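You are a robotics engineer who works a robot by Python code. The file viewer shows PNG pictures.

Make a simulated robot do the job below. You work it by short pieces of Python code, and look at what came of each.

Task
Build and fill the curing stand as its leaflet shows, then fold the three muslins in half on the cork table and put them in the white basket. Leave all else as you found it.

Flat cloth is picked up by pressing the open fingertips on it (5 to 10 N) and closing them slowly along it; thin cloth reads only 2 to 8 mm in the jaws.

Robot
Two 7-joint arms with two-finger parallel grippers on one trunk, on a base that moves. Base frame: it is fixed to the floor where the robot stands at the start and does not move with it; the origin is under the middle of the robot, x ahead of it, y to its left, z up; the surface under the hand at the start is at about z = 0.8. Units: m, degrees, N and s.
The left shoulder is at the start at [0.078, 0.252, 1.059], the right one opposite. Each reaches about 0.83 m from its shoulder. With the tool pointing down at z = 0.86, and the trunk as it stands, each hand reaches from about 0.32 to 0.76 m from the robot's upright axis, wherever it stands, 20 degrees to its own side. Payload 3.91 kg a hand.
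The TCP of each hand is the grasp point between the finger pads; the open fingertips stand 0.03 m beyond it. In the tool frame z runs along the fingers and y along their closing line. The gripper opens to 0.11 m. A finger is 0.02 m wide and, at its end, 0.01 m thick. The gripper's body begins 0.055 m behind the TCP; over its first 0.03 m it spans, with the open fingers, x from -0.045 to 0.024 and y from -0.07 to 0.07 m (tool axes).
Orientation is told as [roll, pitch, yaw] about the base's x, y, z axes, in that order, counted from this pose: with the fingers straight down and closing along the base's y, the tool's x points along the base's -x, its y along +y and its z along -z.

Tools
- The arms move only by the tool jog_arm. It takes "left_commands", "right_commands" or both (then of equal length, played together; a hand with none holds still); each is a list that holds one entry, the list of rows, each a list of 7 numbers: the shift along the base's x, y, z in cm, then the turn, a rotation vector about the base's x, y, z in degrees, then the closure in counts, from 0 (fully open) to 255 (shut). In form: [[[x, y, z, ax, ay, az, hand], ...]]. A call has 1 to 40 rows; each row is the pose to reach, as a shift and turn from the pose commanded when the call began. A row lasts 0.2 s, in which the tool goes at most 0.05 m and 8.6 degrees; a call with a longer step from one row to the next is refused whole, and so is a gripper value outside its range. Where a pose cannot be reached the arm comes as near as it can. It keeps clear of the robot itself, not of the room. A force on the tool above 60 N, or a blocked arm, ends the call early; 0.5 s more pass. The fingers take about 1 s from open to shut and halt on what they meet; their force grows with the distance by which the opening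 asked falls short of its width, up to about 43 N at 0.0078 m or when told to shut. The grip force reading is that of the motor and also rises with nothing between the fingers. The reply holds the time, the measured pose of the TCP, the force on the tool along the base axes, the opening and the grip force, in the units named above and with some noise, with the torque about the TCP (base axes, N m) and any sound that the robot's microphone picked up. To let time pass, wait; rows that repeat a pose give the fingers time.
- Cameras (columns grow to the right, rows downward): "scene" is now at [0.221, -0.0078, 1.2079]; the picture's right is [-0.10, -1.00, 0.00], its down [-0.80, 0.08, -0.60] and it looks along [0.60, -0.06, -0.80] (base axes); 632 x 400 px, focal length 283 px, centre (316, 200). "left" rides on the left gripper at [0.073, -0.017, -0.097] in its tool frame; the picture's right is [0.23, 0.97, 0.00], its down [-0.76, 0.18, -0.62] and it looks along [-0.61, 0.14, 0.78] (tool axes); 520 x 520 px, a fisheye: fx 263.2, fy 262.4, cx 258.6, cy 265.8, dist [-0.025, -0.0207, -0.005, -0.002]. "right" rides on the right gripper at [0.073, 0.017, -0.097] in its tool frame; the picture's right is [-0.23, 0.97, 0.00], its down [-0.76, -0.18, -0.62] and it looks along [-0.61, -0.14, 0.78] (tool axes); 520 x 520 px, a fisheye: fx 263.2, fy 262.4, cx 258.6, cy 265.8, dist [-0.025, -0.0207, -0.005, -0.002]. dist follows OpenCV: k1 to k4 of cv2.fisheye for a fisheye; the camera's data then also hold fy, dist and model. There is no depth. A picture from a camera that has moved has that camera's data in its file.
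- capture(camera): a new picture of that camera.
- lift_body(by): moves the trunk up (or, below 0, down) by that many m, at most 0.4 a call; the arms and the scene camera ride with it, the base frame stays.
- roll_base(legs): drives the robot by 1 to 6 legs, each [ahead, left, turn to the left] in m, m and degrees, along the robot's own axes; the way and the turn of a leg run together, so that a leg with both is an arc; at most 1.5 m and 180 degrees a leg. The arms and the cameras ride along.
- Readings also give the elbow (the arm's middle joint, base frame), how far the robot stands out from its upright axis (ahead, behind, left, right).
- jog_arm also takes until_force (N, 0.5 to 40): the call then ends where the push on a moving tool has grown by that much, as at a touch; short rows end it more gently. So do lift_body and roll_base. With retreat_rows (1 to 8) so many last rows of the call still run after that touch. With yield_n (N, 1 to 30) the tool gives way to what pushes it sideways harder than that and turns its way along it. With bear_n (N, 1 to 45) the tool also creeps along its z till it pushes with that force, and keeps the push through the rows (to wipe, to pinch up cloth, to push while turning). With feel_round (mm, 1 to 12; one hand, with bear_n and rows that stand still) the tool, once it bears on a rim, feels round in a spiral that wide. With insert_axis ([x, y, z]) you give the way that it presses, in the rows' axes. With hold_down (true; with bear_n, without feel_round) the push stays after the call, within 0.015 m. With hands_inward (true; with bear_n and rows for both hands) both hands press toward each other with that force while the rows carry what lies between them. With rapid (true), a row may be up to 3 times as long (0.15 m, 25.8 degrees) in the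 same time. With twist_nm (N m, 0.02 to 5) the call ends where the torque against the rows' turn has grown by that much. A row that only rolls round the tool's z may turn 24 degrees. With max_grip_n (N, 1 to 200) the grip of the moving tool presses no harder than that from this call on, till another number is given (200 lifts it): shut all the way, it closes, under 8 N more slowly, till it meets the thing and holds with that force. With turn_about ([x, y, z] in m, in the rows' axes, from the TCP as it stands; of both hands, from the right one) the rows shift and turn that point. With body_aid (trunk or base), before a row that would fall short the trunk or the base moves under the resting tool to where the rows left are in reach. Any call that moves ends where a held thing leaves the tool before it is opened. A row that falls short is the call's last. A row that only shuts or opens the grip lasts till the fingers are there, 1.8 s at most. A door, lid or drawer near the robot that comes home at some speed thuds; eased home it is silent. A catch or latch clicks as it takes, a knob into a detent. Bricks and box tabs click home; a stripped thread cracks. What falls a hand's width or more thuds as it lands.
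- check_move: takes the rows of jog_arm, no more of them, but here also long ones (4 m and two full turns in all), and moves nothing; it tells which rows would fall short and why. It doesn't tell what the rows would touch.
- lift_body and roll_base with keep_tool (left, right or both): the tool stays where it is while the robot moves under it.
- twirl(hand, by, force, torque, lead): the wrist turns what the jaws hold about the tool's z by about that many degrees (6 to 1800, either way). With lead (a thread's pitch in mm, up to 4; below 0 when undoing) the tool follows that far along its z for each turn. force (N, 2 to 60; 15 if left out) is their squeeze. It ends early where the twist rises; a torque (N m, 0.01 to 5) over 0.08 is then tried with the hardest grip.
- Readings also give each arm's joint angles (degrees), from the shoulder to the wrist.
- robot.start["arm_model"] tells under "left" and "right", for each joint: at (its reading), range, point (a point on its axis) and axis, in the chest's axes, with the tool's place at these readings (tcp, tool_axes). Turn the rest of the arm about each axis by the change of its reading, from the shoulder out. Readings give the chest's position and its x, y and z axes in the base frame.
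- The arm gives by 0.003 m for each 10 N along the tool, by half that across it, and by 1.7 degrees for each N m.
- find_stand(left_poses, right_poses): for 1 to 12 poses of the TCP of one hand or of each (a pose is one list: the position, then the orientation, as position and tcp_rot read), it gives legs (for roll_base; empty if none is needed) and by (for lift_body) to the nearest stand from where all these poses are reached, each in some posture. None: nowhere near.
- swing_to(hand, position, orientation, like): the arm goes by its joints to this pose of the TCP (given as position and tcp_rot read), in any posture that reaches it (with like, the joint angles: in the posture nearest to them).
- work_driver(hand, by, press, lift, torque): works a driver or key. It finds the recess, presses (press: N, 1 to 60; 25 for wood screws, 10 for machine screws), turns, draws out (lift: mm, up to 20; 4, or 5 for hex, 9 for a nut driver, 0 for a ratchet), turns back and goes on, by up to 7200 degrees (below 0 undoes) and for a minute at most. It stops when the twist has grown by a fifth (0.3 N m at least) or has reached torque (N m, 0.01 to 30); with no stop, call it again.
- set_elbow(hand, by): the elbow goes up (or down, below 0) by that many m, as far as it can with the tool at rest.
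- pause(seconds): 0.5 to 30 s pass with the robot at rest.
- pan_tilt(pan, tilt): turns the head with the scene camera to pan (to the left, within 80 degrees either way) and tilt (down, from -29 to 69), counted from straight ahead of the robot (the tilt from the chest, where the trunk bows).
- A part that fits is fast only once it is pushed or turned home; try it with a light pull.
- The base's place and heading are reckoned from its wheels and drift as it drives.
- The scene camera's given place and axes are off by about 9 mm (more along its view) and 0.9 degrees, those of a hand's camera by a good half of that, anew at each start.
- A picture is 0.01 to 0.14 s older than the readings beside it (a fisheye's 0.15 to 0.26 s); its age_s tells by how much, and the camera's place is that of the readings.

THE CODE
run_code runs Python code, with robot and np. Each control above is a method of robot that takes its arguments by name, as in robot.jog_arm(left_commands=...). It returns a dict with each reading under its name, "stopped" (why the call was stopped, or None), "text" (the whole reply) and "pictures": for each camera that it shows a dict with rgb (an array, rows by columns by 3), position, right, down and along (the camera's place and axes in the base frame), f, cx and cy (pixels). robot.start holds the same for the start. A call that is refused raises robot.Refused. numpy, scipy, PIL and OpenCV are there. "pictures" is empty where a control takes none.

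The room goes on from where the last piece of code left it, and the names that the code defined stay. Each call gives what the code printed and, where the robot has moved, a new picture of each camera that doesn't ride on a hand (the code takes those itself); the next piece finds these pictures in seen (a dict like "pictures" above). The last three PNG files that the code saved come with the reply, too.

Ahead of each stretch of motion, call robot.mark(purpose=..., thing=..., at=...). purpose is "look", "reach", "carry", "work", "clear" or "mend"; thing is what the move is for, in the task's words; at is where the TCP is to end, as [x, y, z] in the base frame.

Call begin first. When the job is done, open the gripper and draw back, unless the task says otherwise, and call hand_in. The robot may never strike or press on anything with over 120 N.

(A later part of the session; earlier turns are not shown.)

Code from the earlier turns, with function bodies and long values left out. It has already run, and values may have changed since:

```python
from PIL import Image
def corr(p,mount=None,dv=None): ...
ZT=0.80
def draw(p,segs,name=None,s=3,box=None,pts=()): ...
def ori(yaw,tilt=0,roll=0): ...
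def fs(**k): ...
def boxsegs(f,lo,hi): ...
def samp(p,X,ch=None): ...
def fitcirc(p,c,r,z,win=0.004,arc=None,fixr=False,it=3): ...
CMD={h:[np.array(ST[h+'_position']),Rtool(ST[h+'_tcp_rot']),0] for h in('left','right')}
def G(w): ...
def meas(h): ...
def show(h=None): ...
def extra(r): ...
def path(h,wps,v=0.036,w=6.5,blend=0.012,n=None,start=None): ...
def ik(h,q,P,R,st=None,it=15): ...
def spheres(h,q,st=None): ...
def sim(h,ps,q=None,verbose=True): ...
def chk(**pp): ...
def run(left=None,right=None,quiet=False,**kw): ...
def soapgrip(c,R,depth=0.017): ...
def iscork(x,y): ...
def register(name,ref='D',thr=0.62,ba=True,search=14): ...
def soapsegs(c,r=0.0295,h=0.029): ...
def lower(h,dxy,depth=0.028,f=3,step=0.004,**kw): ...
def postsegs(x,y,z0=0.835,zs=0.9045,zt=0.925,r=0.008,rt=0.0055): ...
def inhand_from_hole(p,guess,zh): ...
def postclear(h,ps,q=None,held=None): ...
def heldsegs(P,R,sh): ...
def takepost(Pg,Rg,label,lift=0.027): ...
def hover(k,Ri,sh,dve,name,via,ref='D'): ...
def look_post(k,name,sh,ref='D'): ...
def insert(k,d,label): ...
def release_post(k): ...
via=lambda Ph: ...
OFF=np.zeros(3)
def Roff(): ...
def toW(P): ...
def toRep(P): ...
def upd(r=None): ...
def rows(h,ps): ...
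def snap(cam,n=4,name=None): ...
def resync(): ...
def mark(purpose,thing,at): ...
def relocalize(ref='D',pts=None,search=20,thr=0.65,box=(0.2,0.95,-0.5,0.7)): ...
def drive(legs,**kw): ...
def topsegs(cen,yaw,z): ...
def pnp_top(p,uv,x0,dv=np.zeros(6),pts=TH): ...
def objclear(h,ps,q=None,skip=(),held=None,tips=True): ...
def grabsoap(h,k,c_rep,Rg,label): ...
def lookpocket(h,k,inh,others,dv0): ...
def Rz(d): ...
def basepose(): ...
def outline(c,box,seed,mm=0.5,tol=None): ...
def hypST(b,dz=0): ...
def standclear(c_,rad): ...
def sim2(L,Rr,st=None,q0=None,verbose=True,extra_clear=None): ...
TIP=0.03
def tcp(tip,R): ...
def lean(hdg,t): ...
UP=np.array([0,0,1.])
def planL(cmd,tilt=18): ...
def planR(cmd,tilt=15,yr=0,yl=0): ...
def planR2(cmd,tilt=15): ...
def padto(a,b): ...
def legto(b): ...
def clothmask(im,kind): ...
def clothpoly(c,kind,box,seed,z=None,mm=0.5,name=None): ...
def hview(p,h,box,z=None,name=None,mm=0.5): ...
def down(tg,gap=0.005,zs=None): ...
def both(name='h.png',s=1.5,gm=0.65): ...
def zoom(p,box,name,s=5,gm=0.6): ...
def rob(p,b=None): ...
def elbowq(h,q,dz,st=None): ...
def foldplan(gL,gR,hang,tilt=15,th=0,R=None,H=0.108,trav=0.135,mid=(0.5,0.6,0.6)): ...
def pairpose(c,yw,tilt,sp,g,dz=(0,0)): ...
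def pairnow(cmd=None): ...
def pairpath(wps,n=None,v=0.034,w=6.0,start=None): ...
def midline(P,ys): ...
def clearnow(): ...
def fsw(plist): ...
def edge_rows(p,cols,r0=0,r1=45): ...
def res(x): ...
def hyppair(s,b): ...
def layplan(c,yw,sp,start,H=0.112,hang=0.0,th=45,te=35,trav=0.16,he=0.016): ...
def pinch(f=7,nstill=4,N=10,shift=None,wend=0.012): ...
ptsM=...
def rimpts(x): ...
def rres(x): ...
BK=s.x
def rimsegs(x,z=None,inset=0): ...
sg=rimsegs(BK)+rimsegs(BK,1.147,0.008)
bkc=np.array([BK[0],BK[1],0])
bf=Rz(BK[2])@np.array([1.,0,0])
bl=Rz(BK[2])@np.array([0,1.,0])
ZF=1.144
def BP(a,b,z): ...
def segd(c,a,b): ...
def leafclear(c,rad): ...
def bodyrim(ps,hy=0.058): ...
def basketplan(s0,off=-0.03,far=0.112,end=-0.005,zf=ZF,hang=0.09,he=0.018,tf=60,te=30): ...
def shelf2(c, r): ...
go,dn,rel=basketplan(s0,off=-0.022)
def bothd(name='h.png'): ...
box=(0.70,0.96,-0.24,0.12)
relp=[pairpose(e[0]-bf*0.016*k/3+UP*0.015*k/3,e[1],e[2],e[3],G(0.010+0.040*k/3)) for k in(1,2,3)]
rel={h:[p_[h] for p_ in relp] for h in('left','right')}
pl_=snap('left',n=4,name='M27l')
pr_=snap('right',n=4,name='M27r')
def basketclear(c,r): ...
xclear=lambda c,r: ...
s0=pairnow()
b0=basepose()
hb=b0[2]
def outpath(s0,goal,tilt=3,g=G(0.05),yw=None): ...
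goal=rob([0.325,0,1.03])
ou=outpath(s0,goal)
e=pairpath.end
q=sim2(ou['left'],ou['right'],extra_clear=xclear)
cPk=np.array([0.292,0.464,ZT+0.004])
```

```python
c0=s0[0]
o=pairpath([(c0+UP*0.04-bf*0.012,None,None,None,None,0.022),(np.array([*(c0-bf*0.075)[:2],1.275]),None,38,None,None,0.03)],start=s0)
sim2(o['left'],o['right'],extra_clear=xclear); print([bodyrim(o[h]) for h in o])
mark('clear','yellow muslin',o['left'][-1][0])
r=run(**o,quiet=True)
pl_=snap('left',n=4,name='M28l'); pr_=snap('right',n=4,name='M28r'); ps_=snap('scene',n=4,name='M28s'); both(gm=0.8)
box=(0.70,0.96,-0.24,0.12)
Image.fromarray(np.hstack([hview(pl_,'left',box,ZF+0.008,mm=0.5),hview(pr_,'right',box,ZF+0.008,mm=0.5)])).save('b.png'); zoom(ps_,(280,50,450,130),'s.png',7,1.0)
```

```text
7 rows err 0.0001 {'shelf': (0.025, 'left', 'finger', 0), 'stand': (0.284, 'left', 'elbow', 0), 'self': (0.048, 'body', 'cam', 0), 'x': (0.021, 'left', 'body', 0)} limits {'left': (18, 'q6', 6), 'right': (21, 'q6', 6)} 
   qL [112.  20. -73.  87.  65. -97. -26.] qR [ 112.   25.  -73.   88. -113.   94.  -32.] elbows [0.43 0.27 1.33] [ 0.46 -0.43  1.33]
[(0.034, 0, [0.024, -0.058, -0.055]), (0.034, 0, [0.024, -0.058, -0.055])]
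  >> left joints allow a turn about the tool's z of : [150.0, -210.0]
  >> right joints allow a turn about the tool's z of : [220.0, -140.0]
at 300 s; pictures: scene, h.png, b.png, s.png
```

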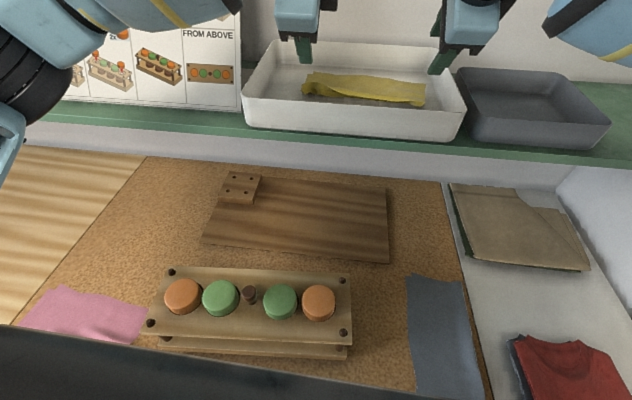

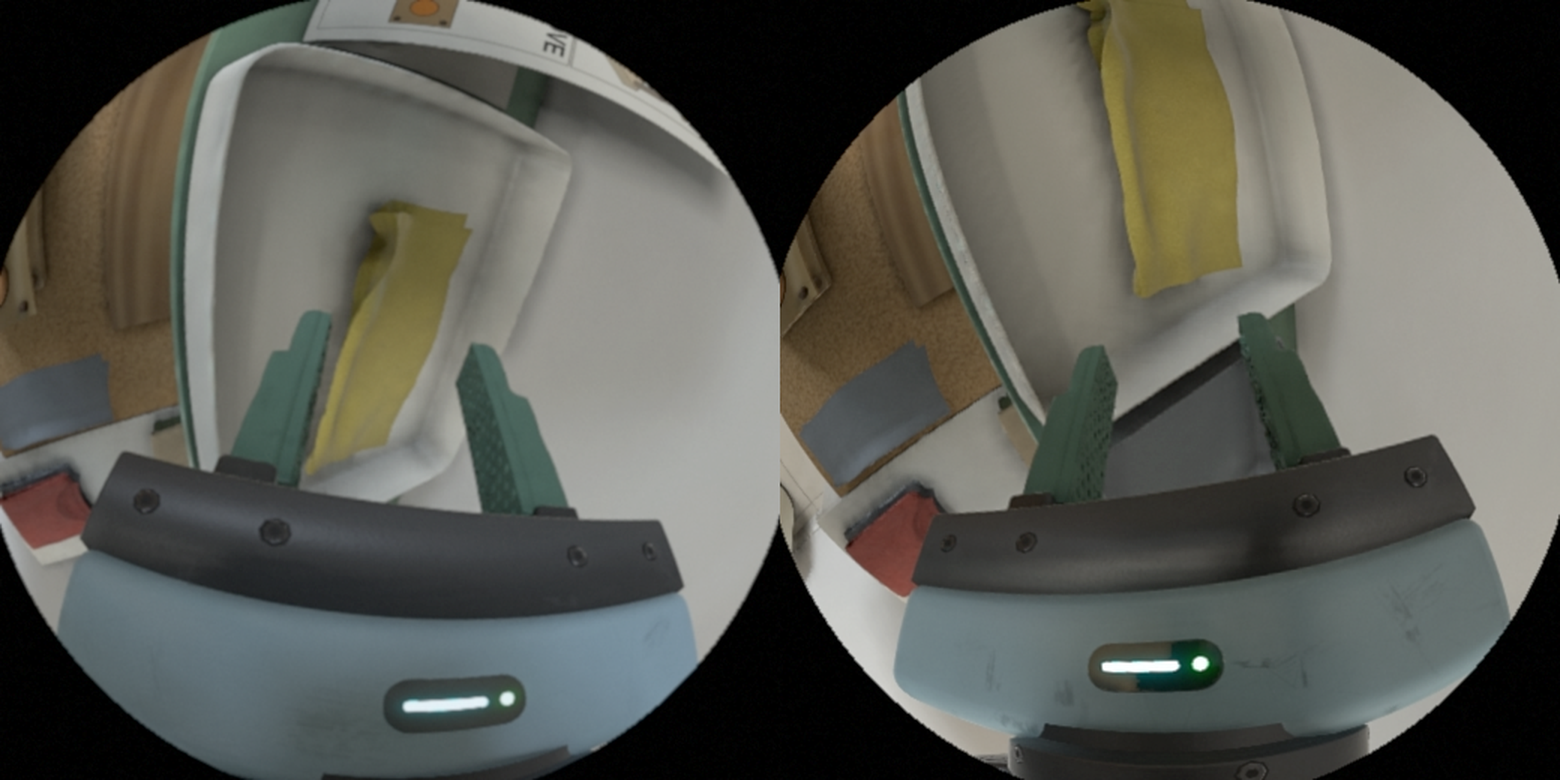

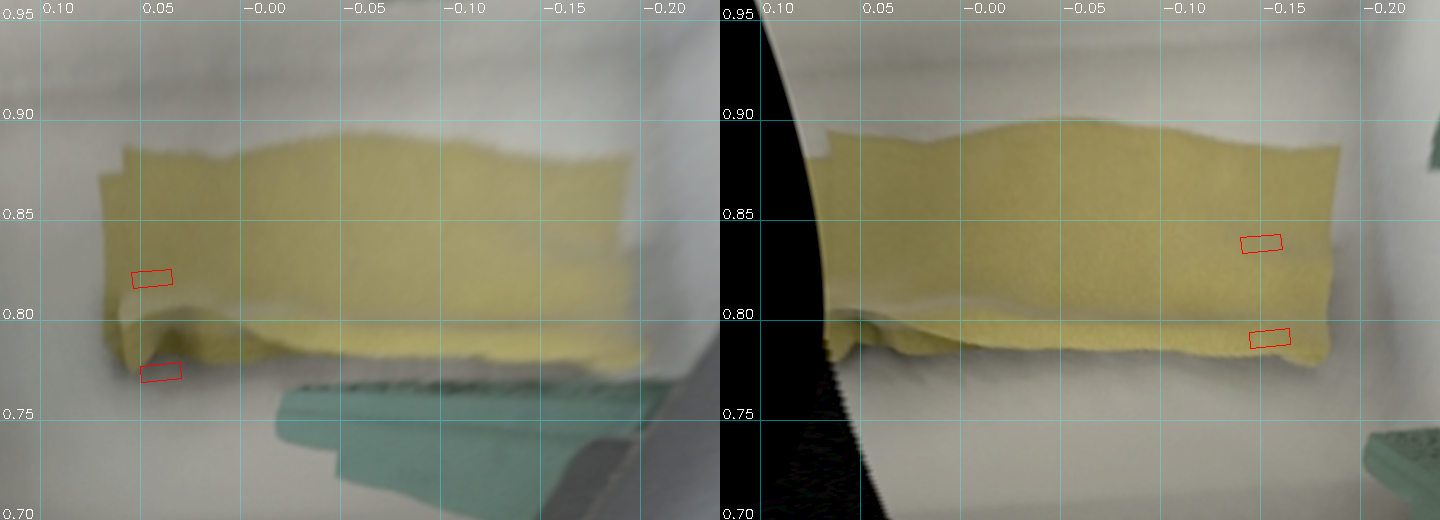

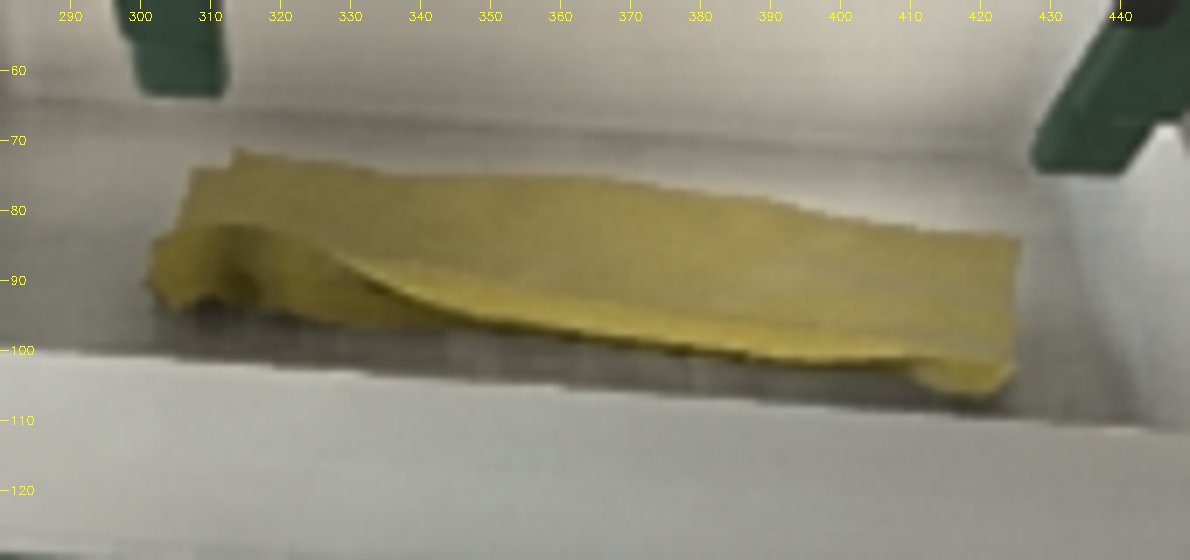

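```python
s0=pairnow(); hb=basepose()[2]; goal=rob([0.315,0,1.025])
ou=pairpath([(np.array([0.60,s0[0][1]-0.008,1.25]),None,38,None,None),(goal,hb,3,0.194,G(0.05))],start=s0)
sim2(ou['left'],ou['right'],extra_clear=xclear); chk(**ou)
mark('reach','pink muslin',[0.29,0.561,ZT+0.033])
r=run(**ou,quiet=True)
B5=(-0.018,0.455,1.5)
if not r['stopped']:
    r=drive([legto(B5)]); print(basepose(), pairnow())
ptsP=[(x,y) for x in np.arange(0.44,0.88,0.025) for y in np.arange(0.30,0.62,0.025) if y>0.35 or x<0.57]
try: relocalize('M24s',pts=ptsP,search=28,thr=0.5); print(basepose(),OFF)
except Exception as e: print('fail',e)
pl_=snap('left',n=4,name='M29l'); pr_=snap('right',n=4,name='M29r'); both(gm=0.85); ps_=snap('scene',n=4,name='M29s')
box=(0.24,0.48,0.28,0.66)
Image.fromarray(np.hstack([hview(pl_,'left',box,ZT+0.005,mm=0.5),hview(pr_,'right',box,ZT+0.005,mm=0.5)])).save('b.png')
```

```text
13 rows err 0.0001 {'shelf': (0.095, 'left', 'finger', 6), 'stand': (0.077, 'left', 'finger', 12), 'self': (0.048, 'body', 'cam', 12), 'x': (0.048, 'left', 'finger', 0)} limits {'left': (8, 'q6', 5), 'right': (11, 'q6', 6)} 
   qL [  87.   31.  -78.  128.   81. -101.    4.] qR [ 88.  32. -80. 128. -98.  99.   5.] elbows [0.41 0.33 1.19] [ 0.46 -0.47  1.2 ]
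check: every row is in reach
  >> left joints allow a turn about the tool's z of : [170.0, -170.0]
  >> right joints allow a turn about the tool's z of : [170.0, -170.0]
left P [0.2949 0.5685 1.0551] rpy [3.0, -0.1, -88.52] F [0.0, -0.3, 0.0] M [0.03, -0.02, 0.0] w 0.0496 gf 0.1 
   q [95.0, 32.4, -86.8, 128.1, 84.5, -93.2, 5.2] elbow [0.275 0.877 1.23 ]
right P [0.3    0.3742 1.0555] rpy [3.3, 0.0, -88.32] F [0.1, -0.5, -0.1] M [0.07, 0.02, 0.01] w 0.0503 gf 0.0 
   q [91.6, 32.3, -83.2, 128.4, -97.0, 96.4, 5.0] elbow [0.297 0.067 1.214]
t 308.8 stopped None chest [-0.0288  0.4627  1.2549] base [-0.0271, 0.4613, 2.1]
[-0.0217  0.4647  1.5768] (array([0.2991, 0.4714, 1.0253]), np.float64(1.557906590593645), np.float64(3.149916060490235), np.float64(0.19426437493150583), np.float64(139.0), (np.float64(-0.00020429295711765771), np.float64(0.00020429295711765771)))
reloc n 152 shift mm [  1.0875 -11.3585] deg -0.3055636457770813 res mm 0.13953866433144557
[-0.0208  0.457   1.2712] [-0.0003 -0.0046 -0.0145]
at 309 s; pictures: scene, h.png, b.png
```

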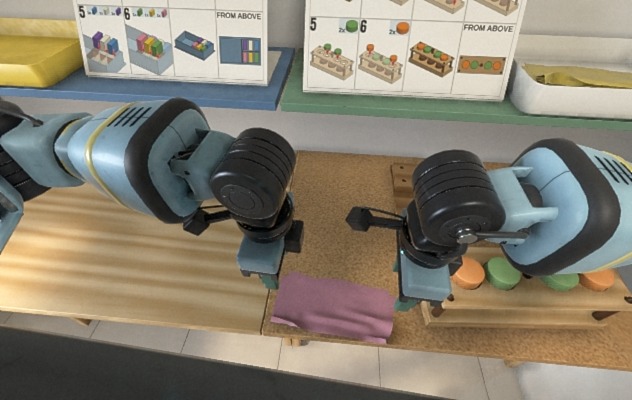

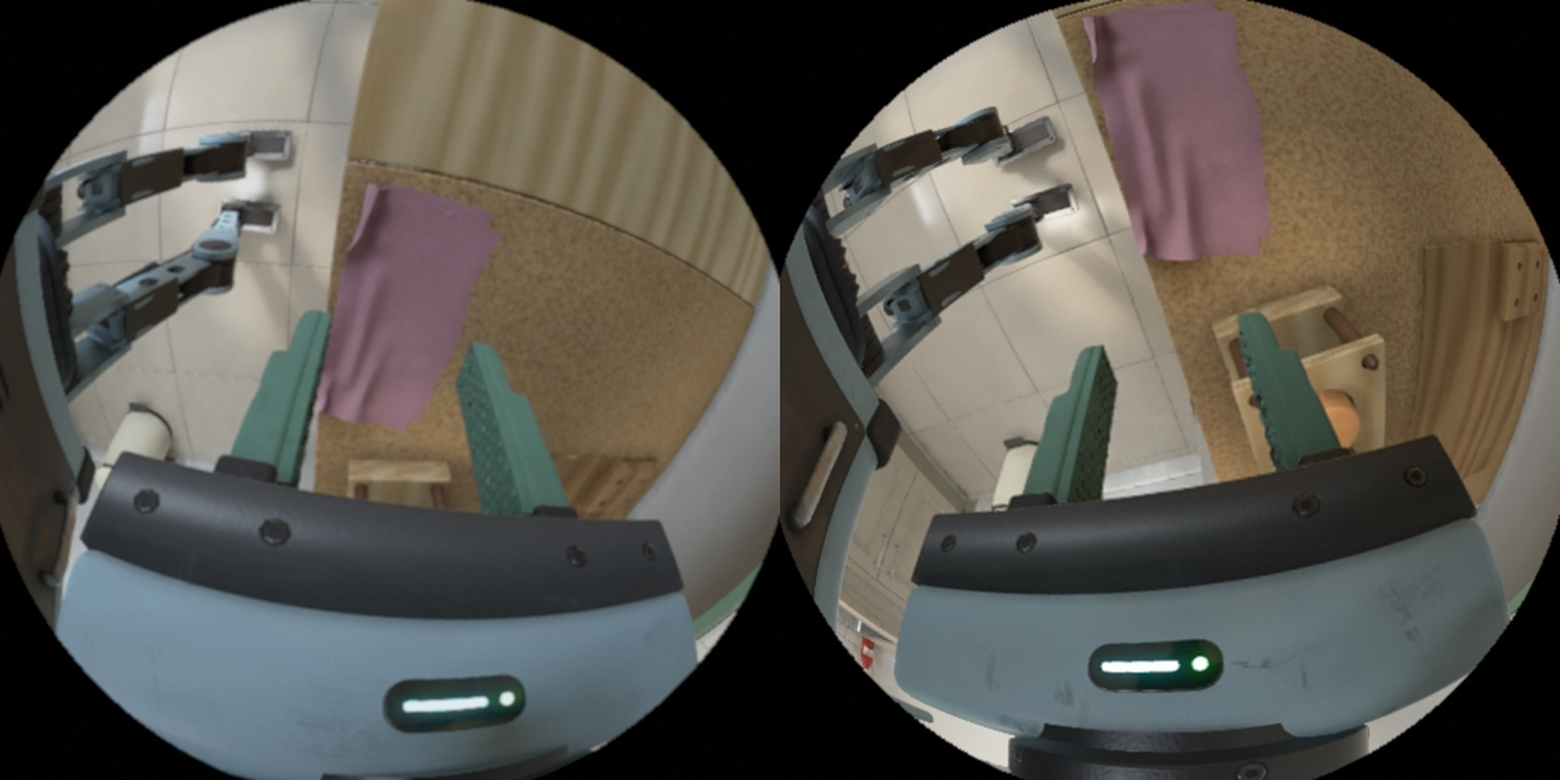

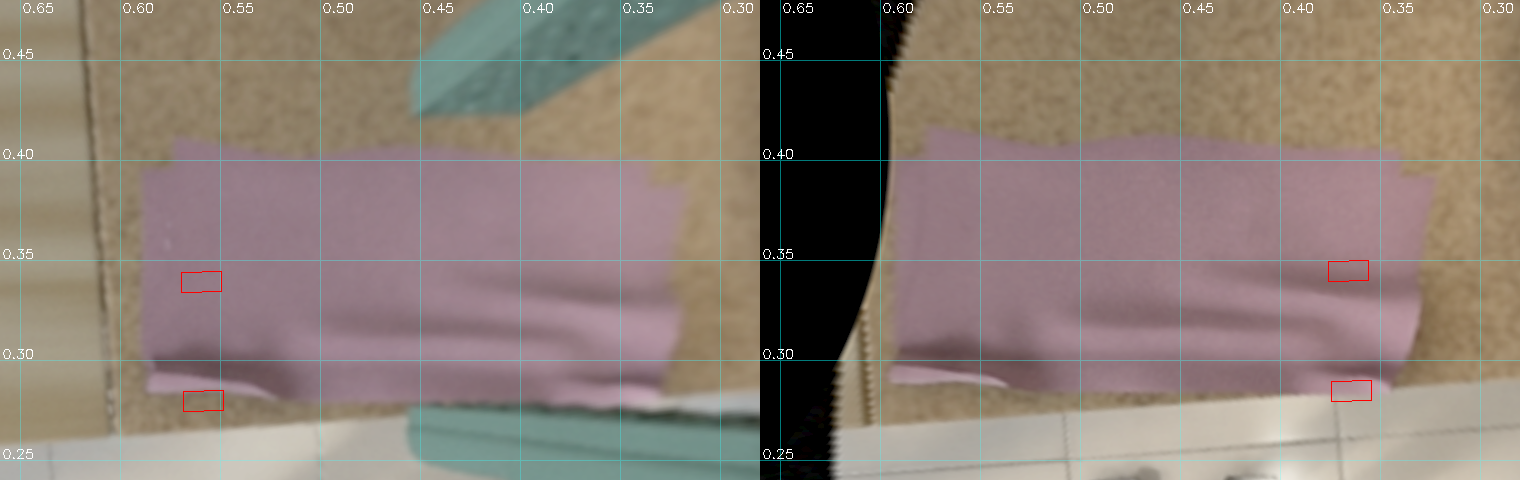

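```python
tl,tr=np.array([0.295,0.560,ZT+0.011]),np.array([0.2865,0.367,ZT+0.011])
o={}
for h,t_ in(('left',tl),('right',tr)):
    R_=ori(-90+0.0); o[h]=path(h,[(tcp(t_+UP*0.035,R_),R_,G(0.04),0.032),(tcp(t_,R_),None,None,0.012)],n=11)
sim2(o['left'],o['right']); chk(**o)
mark('reach','pink muslin',o['left'][-1][0])
r=run(**o); clearnow()
pl_=snap('left',n=4,name='M30l'); pr_=snap('right',n=4,name='M30r'); both(gm=0.85)
Image.fromarray(np.hstack([hview(pl_,'left',box,ZT+0.005,mm=0.5),hview(pr_,'right',box,ZT+0.005,mm=0.5)])).save('b.png')
```

```text
11 rows err 0.0002 {'shelf': (0.237, 'left', 'body', 1), 'stand': (0.06, 'right', 'body', 10), 'self': (0.045, 'body', 'cam', 6), 'x': (9,)} limits {'left': (16, 'q4', 0), 'right': (16, 'q4', 0)} 
   qL [  75.   30. -103.  113.   60.  -76.   -2.] qR [  71.   30. -100.  115. -123.   80.    1.] elbows [0.26 0.85 1.12] [0.26 0.07 1.1 ]
check: every row is in reach
  >> left joints allow a turn about the tool's z of : [190.0, -220.0]
  >> right joints allow a turn about the tool's z of : [210.0, -190.0]
left P [0.2951 0.5601 0.8433] rpy [0.1, -0.1, -90.03] F [0.0, -0.2, 0.1] M [0.03, -0.01, 0.01] w 0.0407 gf 0.1 
   q [74.8, 29.8, -102.6, 112.5, 59.8, -76.6, -2.5] elbow [0.255 0.855 1.119]
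right P [0.2862 0.3675 0.8432] rpy [0.1, -0.1, -89.73] F [0.1, -0.5, -0.4] M [0.08, 0.04, 0.01] w 0.0414 gf 0.1 
   q [71.4, 30.3, -99.8, 114.5, -122.7, 79.7, 0.5] elbow [0.265 0.068 1.105]
t 311.5 stopped None chest [-0.028   0.4557  1.255 ] base [-0.0271, 0.4614, 2.1]
clear (stand, shelf) {'left': ((0.249, 'body'), (0.264, 'fore')), 'right': ((0.06, 'body'), (0.296, 'fore'))}
at 311 s; pictures: scene, h.png, b.png
```

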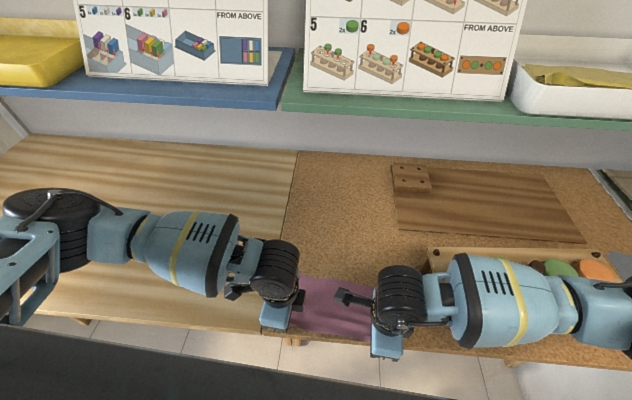

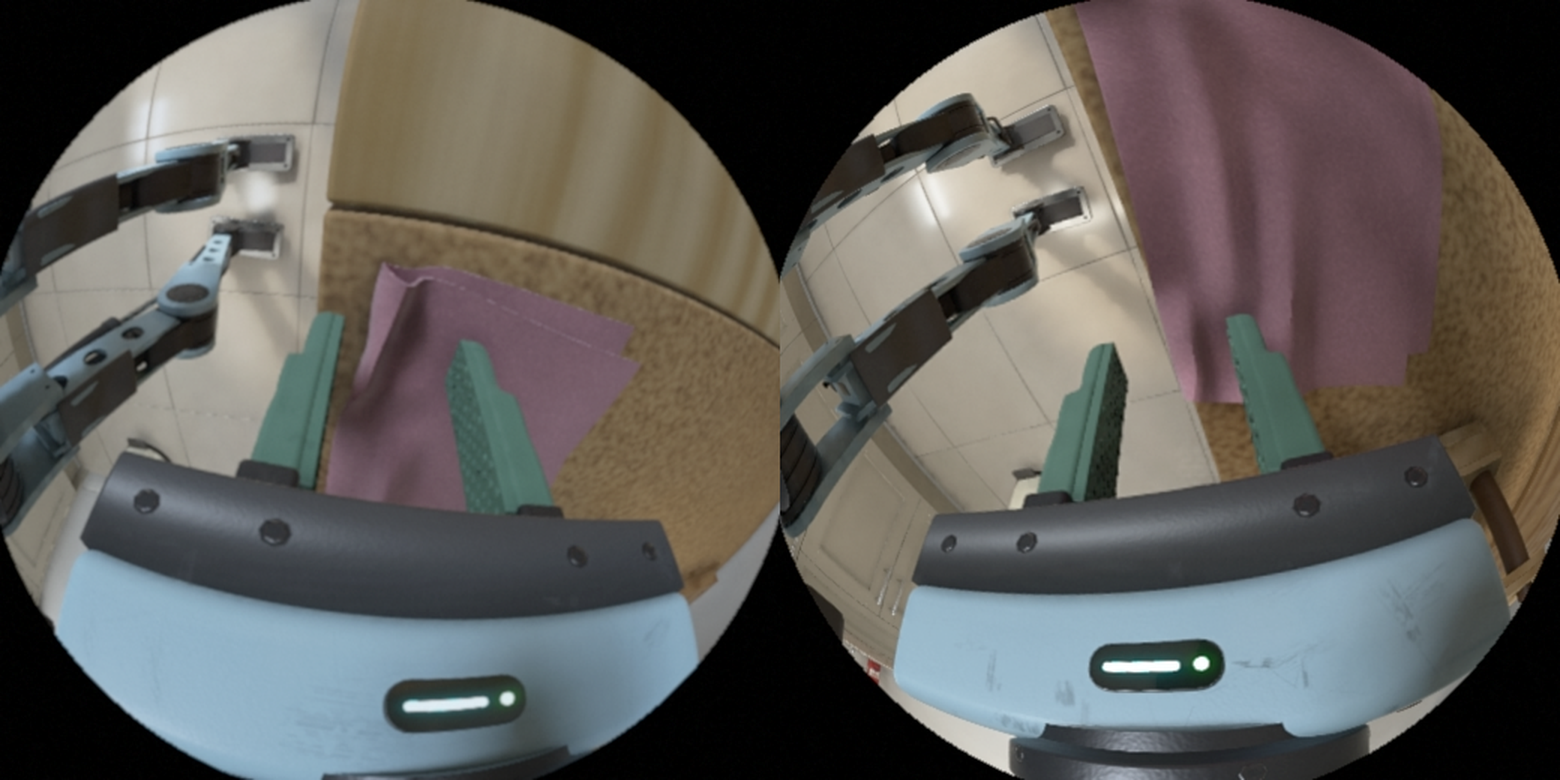

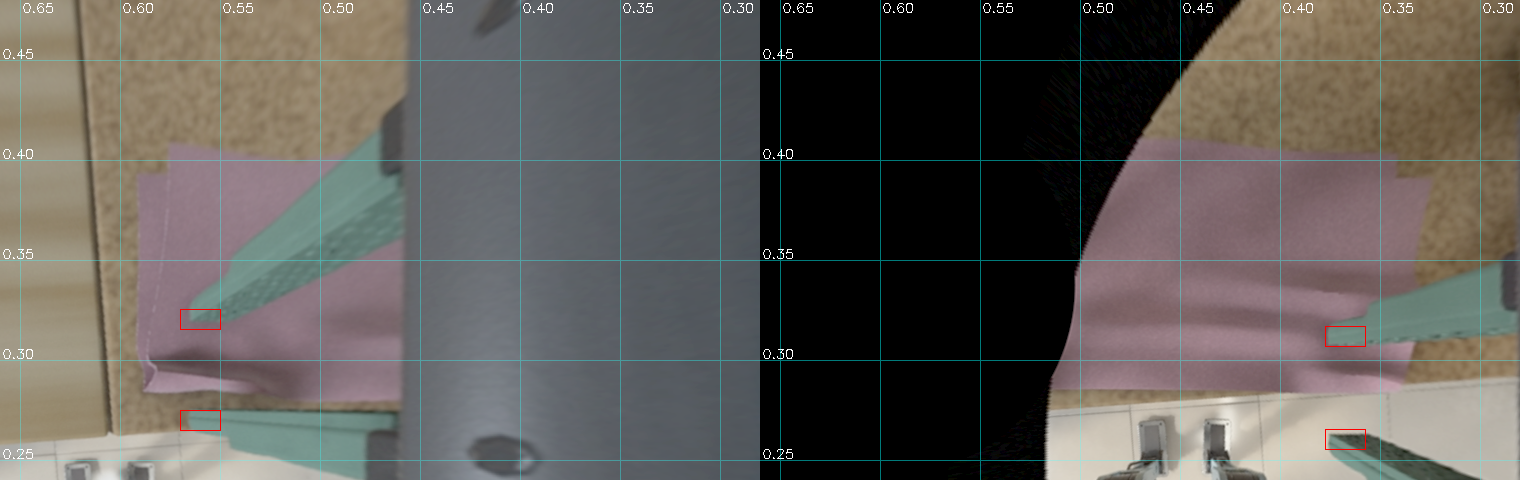

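```python
def pinch(f=7,nstill=4,N=10,shift=None,wend=0.012,Rs=None):
    o={}
    for h in('left','right'):
        P,R,g=CMD[h]; w0=0.11*(1-g/255); ws=list(np.linspace(w0,wend,N)[1:])+[0]
        if Rs and h in Rs: P=tcp(P+R[:,2]*TIP,Rs[h]); R=Rs[h]
        sh=np.zeros(3) if shift is None else np.array(shift[h])
        o[h]=[(P,R,g)]*nstill+[(P+sh*(w0-max(w,0.005))/2,R,G(w)) for k,w in enumerate(ws)]; o[h]+=[o[h][-1]]*3
    return run(**o,bear_n=f)
f=np.array([1.,0,0])
mark('work','pink muslin',CMD['left'][0])
r=pinch(f=5,nstill=6,N=4,shift={'left':f*0.25,'right':f*0.95},Rs={'right':lean(0,-2)@ori(-90)})
pl_=snap('left',n=4,name='M31l'); pr_=snap('right',n=4,name='M31r'); both(gm=0.85)
Image.fromarray(np.hstack([hview(pl_,'left',box,ZT+0.005,mm=0.5),hview(pr_,'right',box,ZT+0.005,mm=0.5)])).save('b.png')
```

```text
>> left_mean force : [-0.15, 0.25, 5.42]
  >> right_mean force : [0.1, -0.05, 4.65]
  >> left joints allow a turn about the tool's z of : [190.0, -230.0]
  >> right joints allow a turn about the tool's z of : [220.0, -180.0]
left P [0.2995 0.5603 0.8332] rpy [0.2, 0.1, -90.03] F [0.3, 0.4, 5.6] M [0.02, -0.04, 0.03] w 0.0022 gf 32.5 
   q [74.0, 29.3, -102.8, 110.4, 59.1, -75.7, -3.6] elbow [0.255 0.852 1.114]
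right P [0.3034 0.3682 0.8354] rpy [-1.9, 0.2, -89.93] F [-0.9, 0.4, 4.7] M [0.02, 0.06, 0.0] w 0.0048 gf 3.2 
   q [71.3, 29.5, -98.7, 109.4, -119.3, 78.0, -4.0] elbow [0.266 0.073 1.104]
t 315.0 stopped None chest [-0.0286  0.4558  1.2551] base [-0.0272, 0.4615, 2.1]
at 315 s; pictures: scene, h.png, b.png
```

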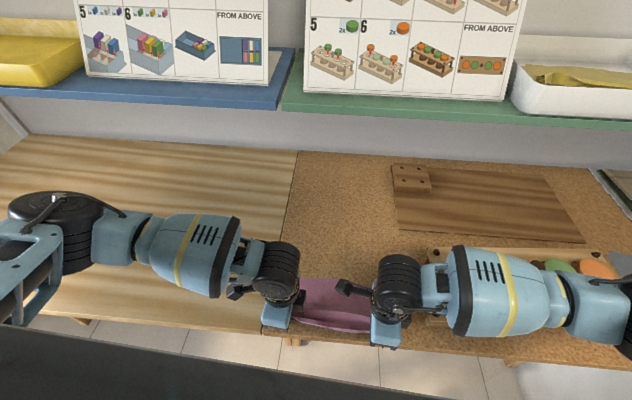

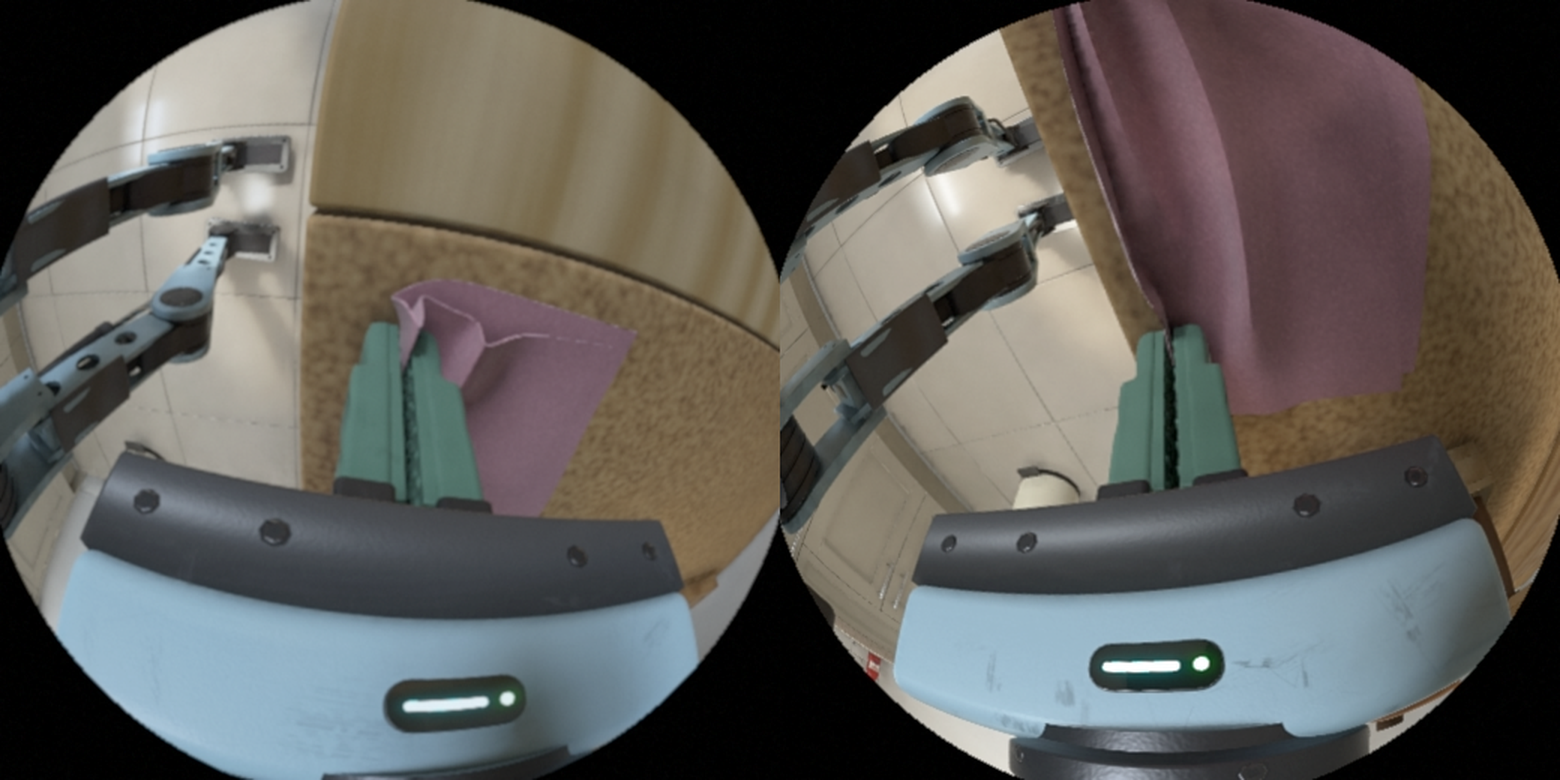

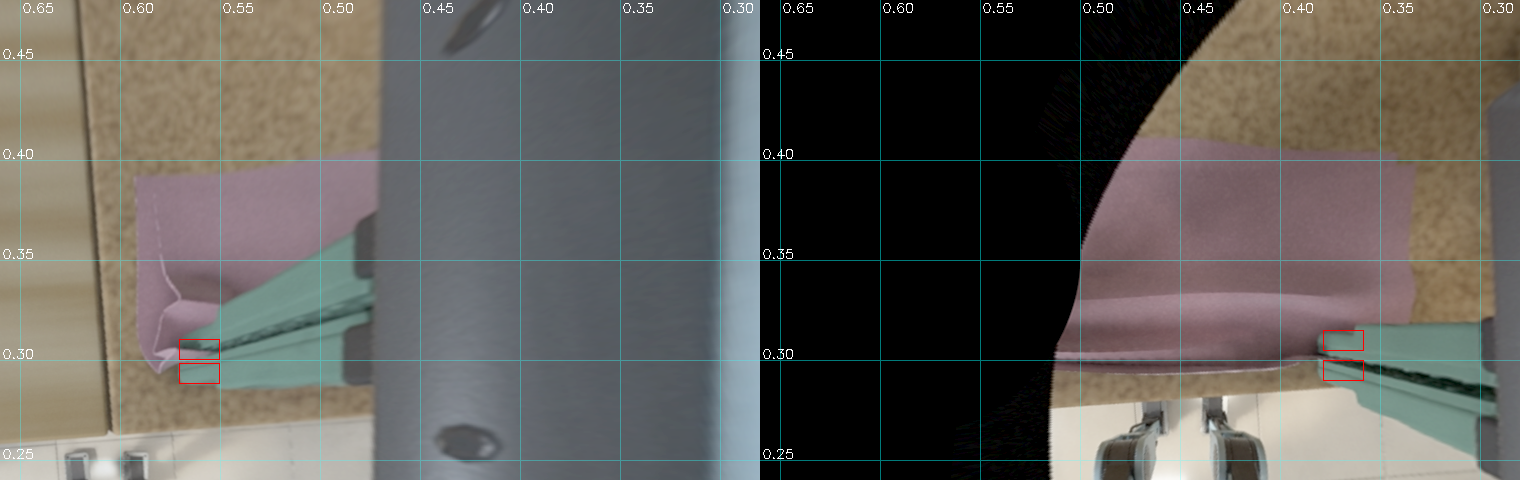

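```python
s0=pairnow(); print(s0); b0=basepose()
o=pairpath([(s0[0]+UP*0.012,None,None,s0[3]-0.001,255,0.012),(s0[0]+UP*0.07+[0.025,0,0],None,6,None,None,0.022),(s0[0]+UP*0.15+[0.045,0,0],b0[2],15,None,None,0.028)],start=s0,w=5)
sim2(o['left'],o['right'])
mark('carry','pink muslin',[0.76,0.04,1.2])
r=run(**o); clearnow()
pl_=snap('left',n=3,name='M32l'); pr_=snap('right',n=3,name='M32r'); both(gm=0.85); ps_=snap('scene',n=3,name='M32s'); zoom(ps_,(240,190,440,340),'s.png',5,0.9)
```

```text
(array([0.301 , 0.4643, 0.8043]), np.float64(0.8421068515838857), np.float64(-0.8476745453136089), np.float64(0.19204642773182093), 255.0, (np.float64(-0.0011082238644700704), np.float64(0.0011082238644700704)))
9 rows err 0.0001 {'shelf': (0.22, 'left', 'body', 8), 'stand': (0.059, 'right', 'body', 0), 'self': (0.045, 'body', 'cam', 2), 'x': (9,)} limits {'left': (19, 'q4', 8), 'right': (18, 'q4', 8)} 
   qL [ 88.  32. -95. 125.  61. -88.   5.] qR [  86.   32.  -92.  126. -120.   90.    4.] elbows [0.27 0.87 1.19] [0.29 0.06 1.18]
  >> left joints allow a turn about the tool's z of : [190.0, -190.0]
  >> right joints allow a turn about the tool's z of : [190.0, -190.0]
left P [0.336  0.5599 0.981 ] rpy [14.8, 0.0, -88.83] F [0.8, -0.3, -0.2] M [0.01, 0.11, -0.01] w 0.0022 gf 17.4 
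   q [88.2, 32.2, -95.0, 125.6, 60.9, -87.8, 4.9] elbow [0.274 0.866 1.19 ]
right P [0.3407 0.3678 0.983 ] rpy [14.8, -0.4, -88.93] F [0.2, -0.3, -0.1] M [0.07, 0.05, 0.03] w 0.0022 gf 17.8 
   q [85.1, 32.0, -91.3, 125.4, -120.0, 91.2, 3.6] elbow [0.29  0.059 1.176]
t 317.4 stopped None chest [-0.0277  0.4555  1.2545] base [-0.0271, 0.4614, 2.1]
clear (stand, shelf) {'left': ((0.286, 'body'), (0.22, 'body')), 'right': ((0.137, 'body'), (0.229, 'body'))}
at 319 s; pictures: scene, h.png, s.png
```

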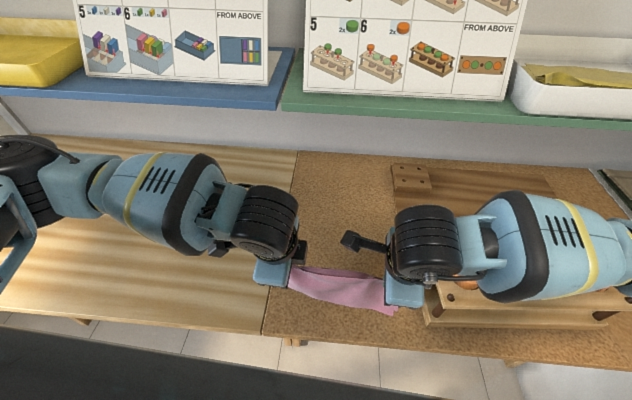

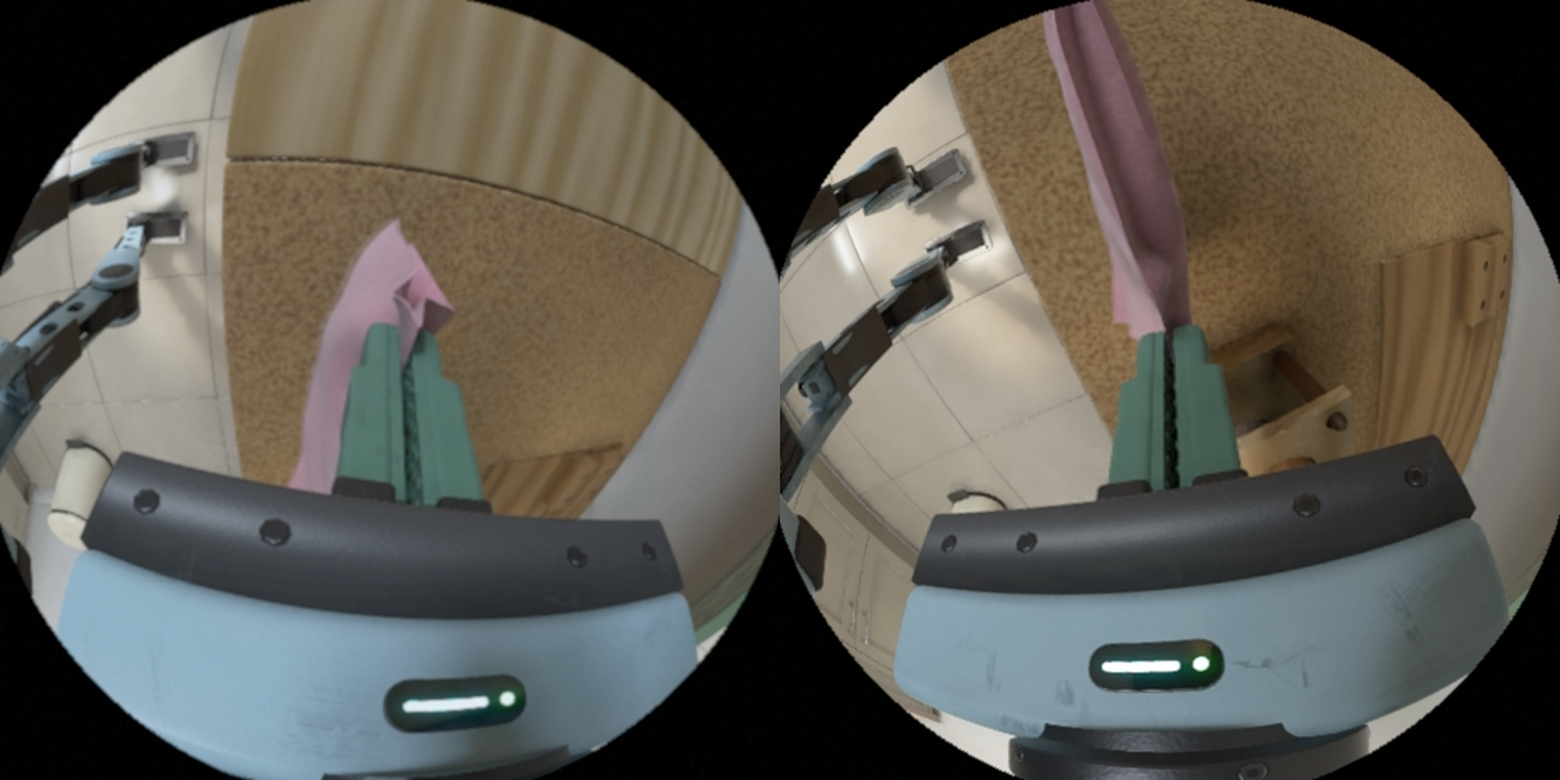

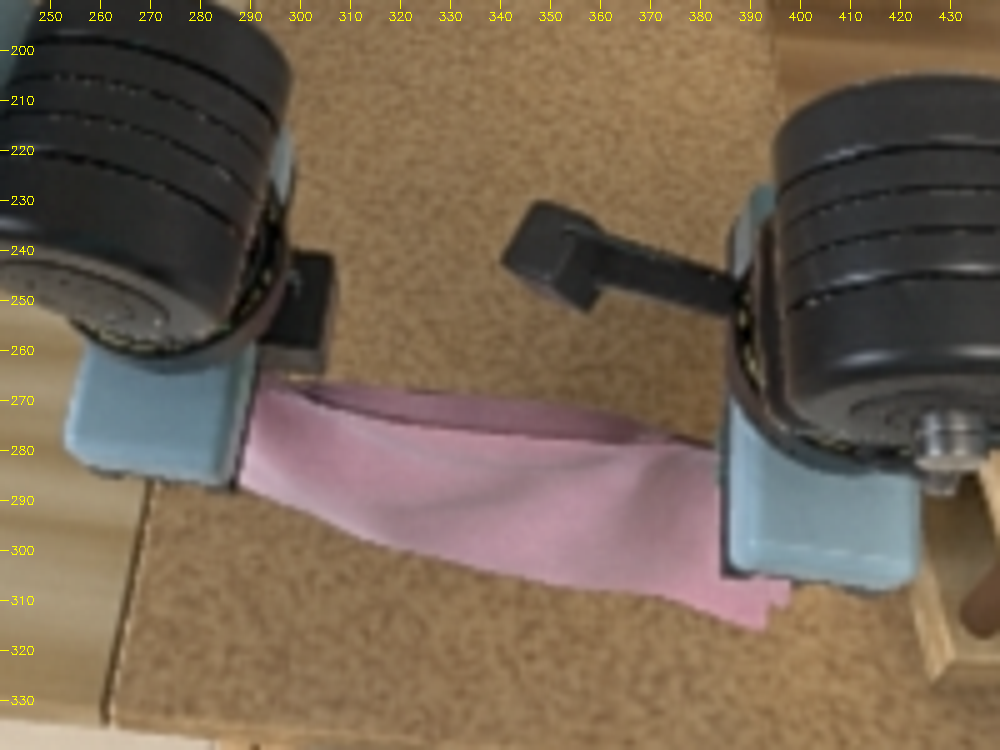

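```python
s0=pairnow(); s0=(*s0[:5],s0[5])
o=pairpath([(rob([0.43,0,1.15]),None,36,None,None,0.032),(rob([0.497,0,1.35]),b0[2],53,None,None,0.032)],start=s0)
sim2(o['left'],o['right'],extra_clear=xclear); chk(**o)
r=run(**o,quiet=True)
B4=(0.138,-0.098,4.8)
if not r['stopped']:
    r=drive([legto(B4)]); print(basepose(), pairnow())
try: relocalize('M24s',pts=ptsM,search=28,thr=0.5); print(basepose(),OFF)
except Exception as e: print('fail',e)
pl_=snap('left',n=4,name='M33l'); pr_=snap('right',n=4,name='M33r'); ps_=snap('scene',n=4,name='M33s'); bothd(); draw(corr(ps_),sg,'s.png',4,(225,0,495,160))
```

```text
15 rows err 0.0 {'shelf': (0.193, 'left', 'finger', 8), 'stand': (0.109, 'right', 'finger', 0), 'self': (0.045, 'body', 'cam', 0), 'x': (0.234, 'left', 'finger', 8)} limits {'left': (15, 'q4', 4), 'right': (13, 'q6', 11)} 
   qL [124.  29. -75. 110.  66. -99. -14.] qR [ 121.   28.  -71.  110. -116.  101.  -15.] elbows [0.26 0.85 1.38] [0.28 0.08 1.37]
check: every row is in reach
  >> left joints allow a turn about the tool's z of : [160.0, -190.0]
  >> right joints allow a turn about the tool's z of : [190.0, -160.0]
left P [0.6095 0.0289 1.3655] rpy [53.0, -0.0, -84.43] F [2.6, 0.8, -0.1] M [-0.08, 0.2, -0.08] w 0.0022 gf 17.3 
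   q [122.4, 28.8, -74.3, 110.7, 65.6, -99.1, -13.8] elbow [0.4   0.3   1.379]
right P [ 0.6294 -0.1621  1.3676] rpy [53.1, 0.0, -84.73] F [0.5, -0.8, -0.5] M [0.08, 0.03, 0.11] w 0.0022 gf 17.3 
   q [120.6, 27.7, -72.0, 110.1, -115.9, 101.1, -14.4] elbow [ 0.481 -0.465  1.372]
t 328.0 stopped None chest [ 0.1414 -0.1147  1.2555] base [0.1539, -0.1056, 6.3]
[ 0.152  -0.1124  5.4712] (array([ 0.6433, -0.0643,  1.3485]), np.float64(5.938886456651241), np.float64(53.046585262017175), np.float64(0.1921603112300101), np.float64(255.0), (np.float64(-0.0010709219673924464), np.float64(0.0010709219673924464)))
reloc n 241 shift mm [-4.8591 12.3771] deg -0.008897846536860564 res mm 0.10042936761592292
[ 0.1471 -0.1     5.4623] [-0.0052  0.0078 -0.0146]
at 329 s; pictures: scene, h.png, s.png
```

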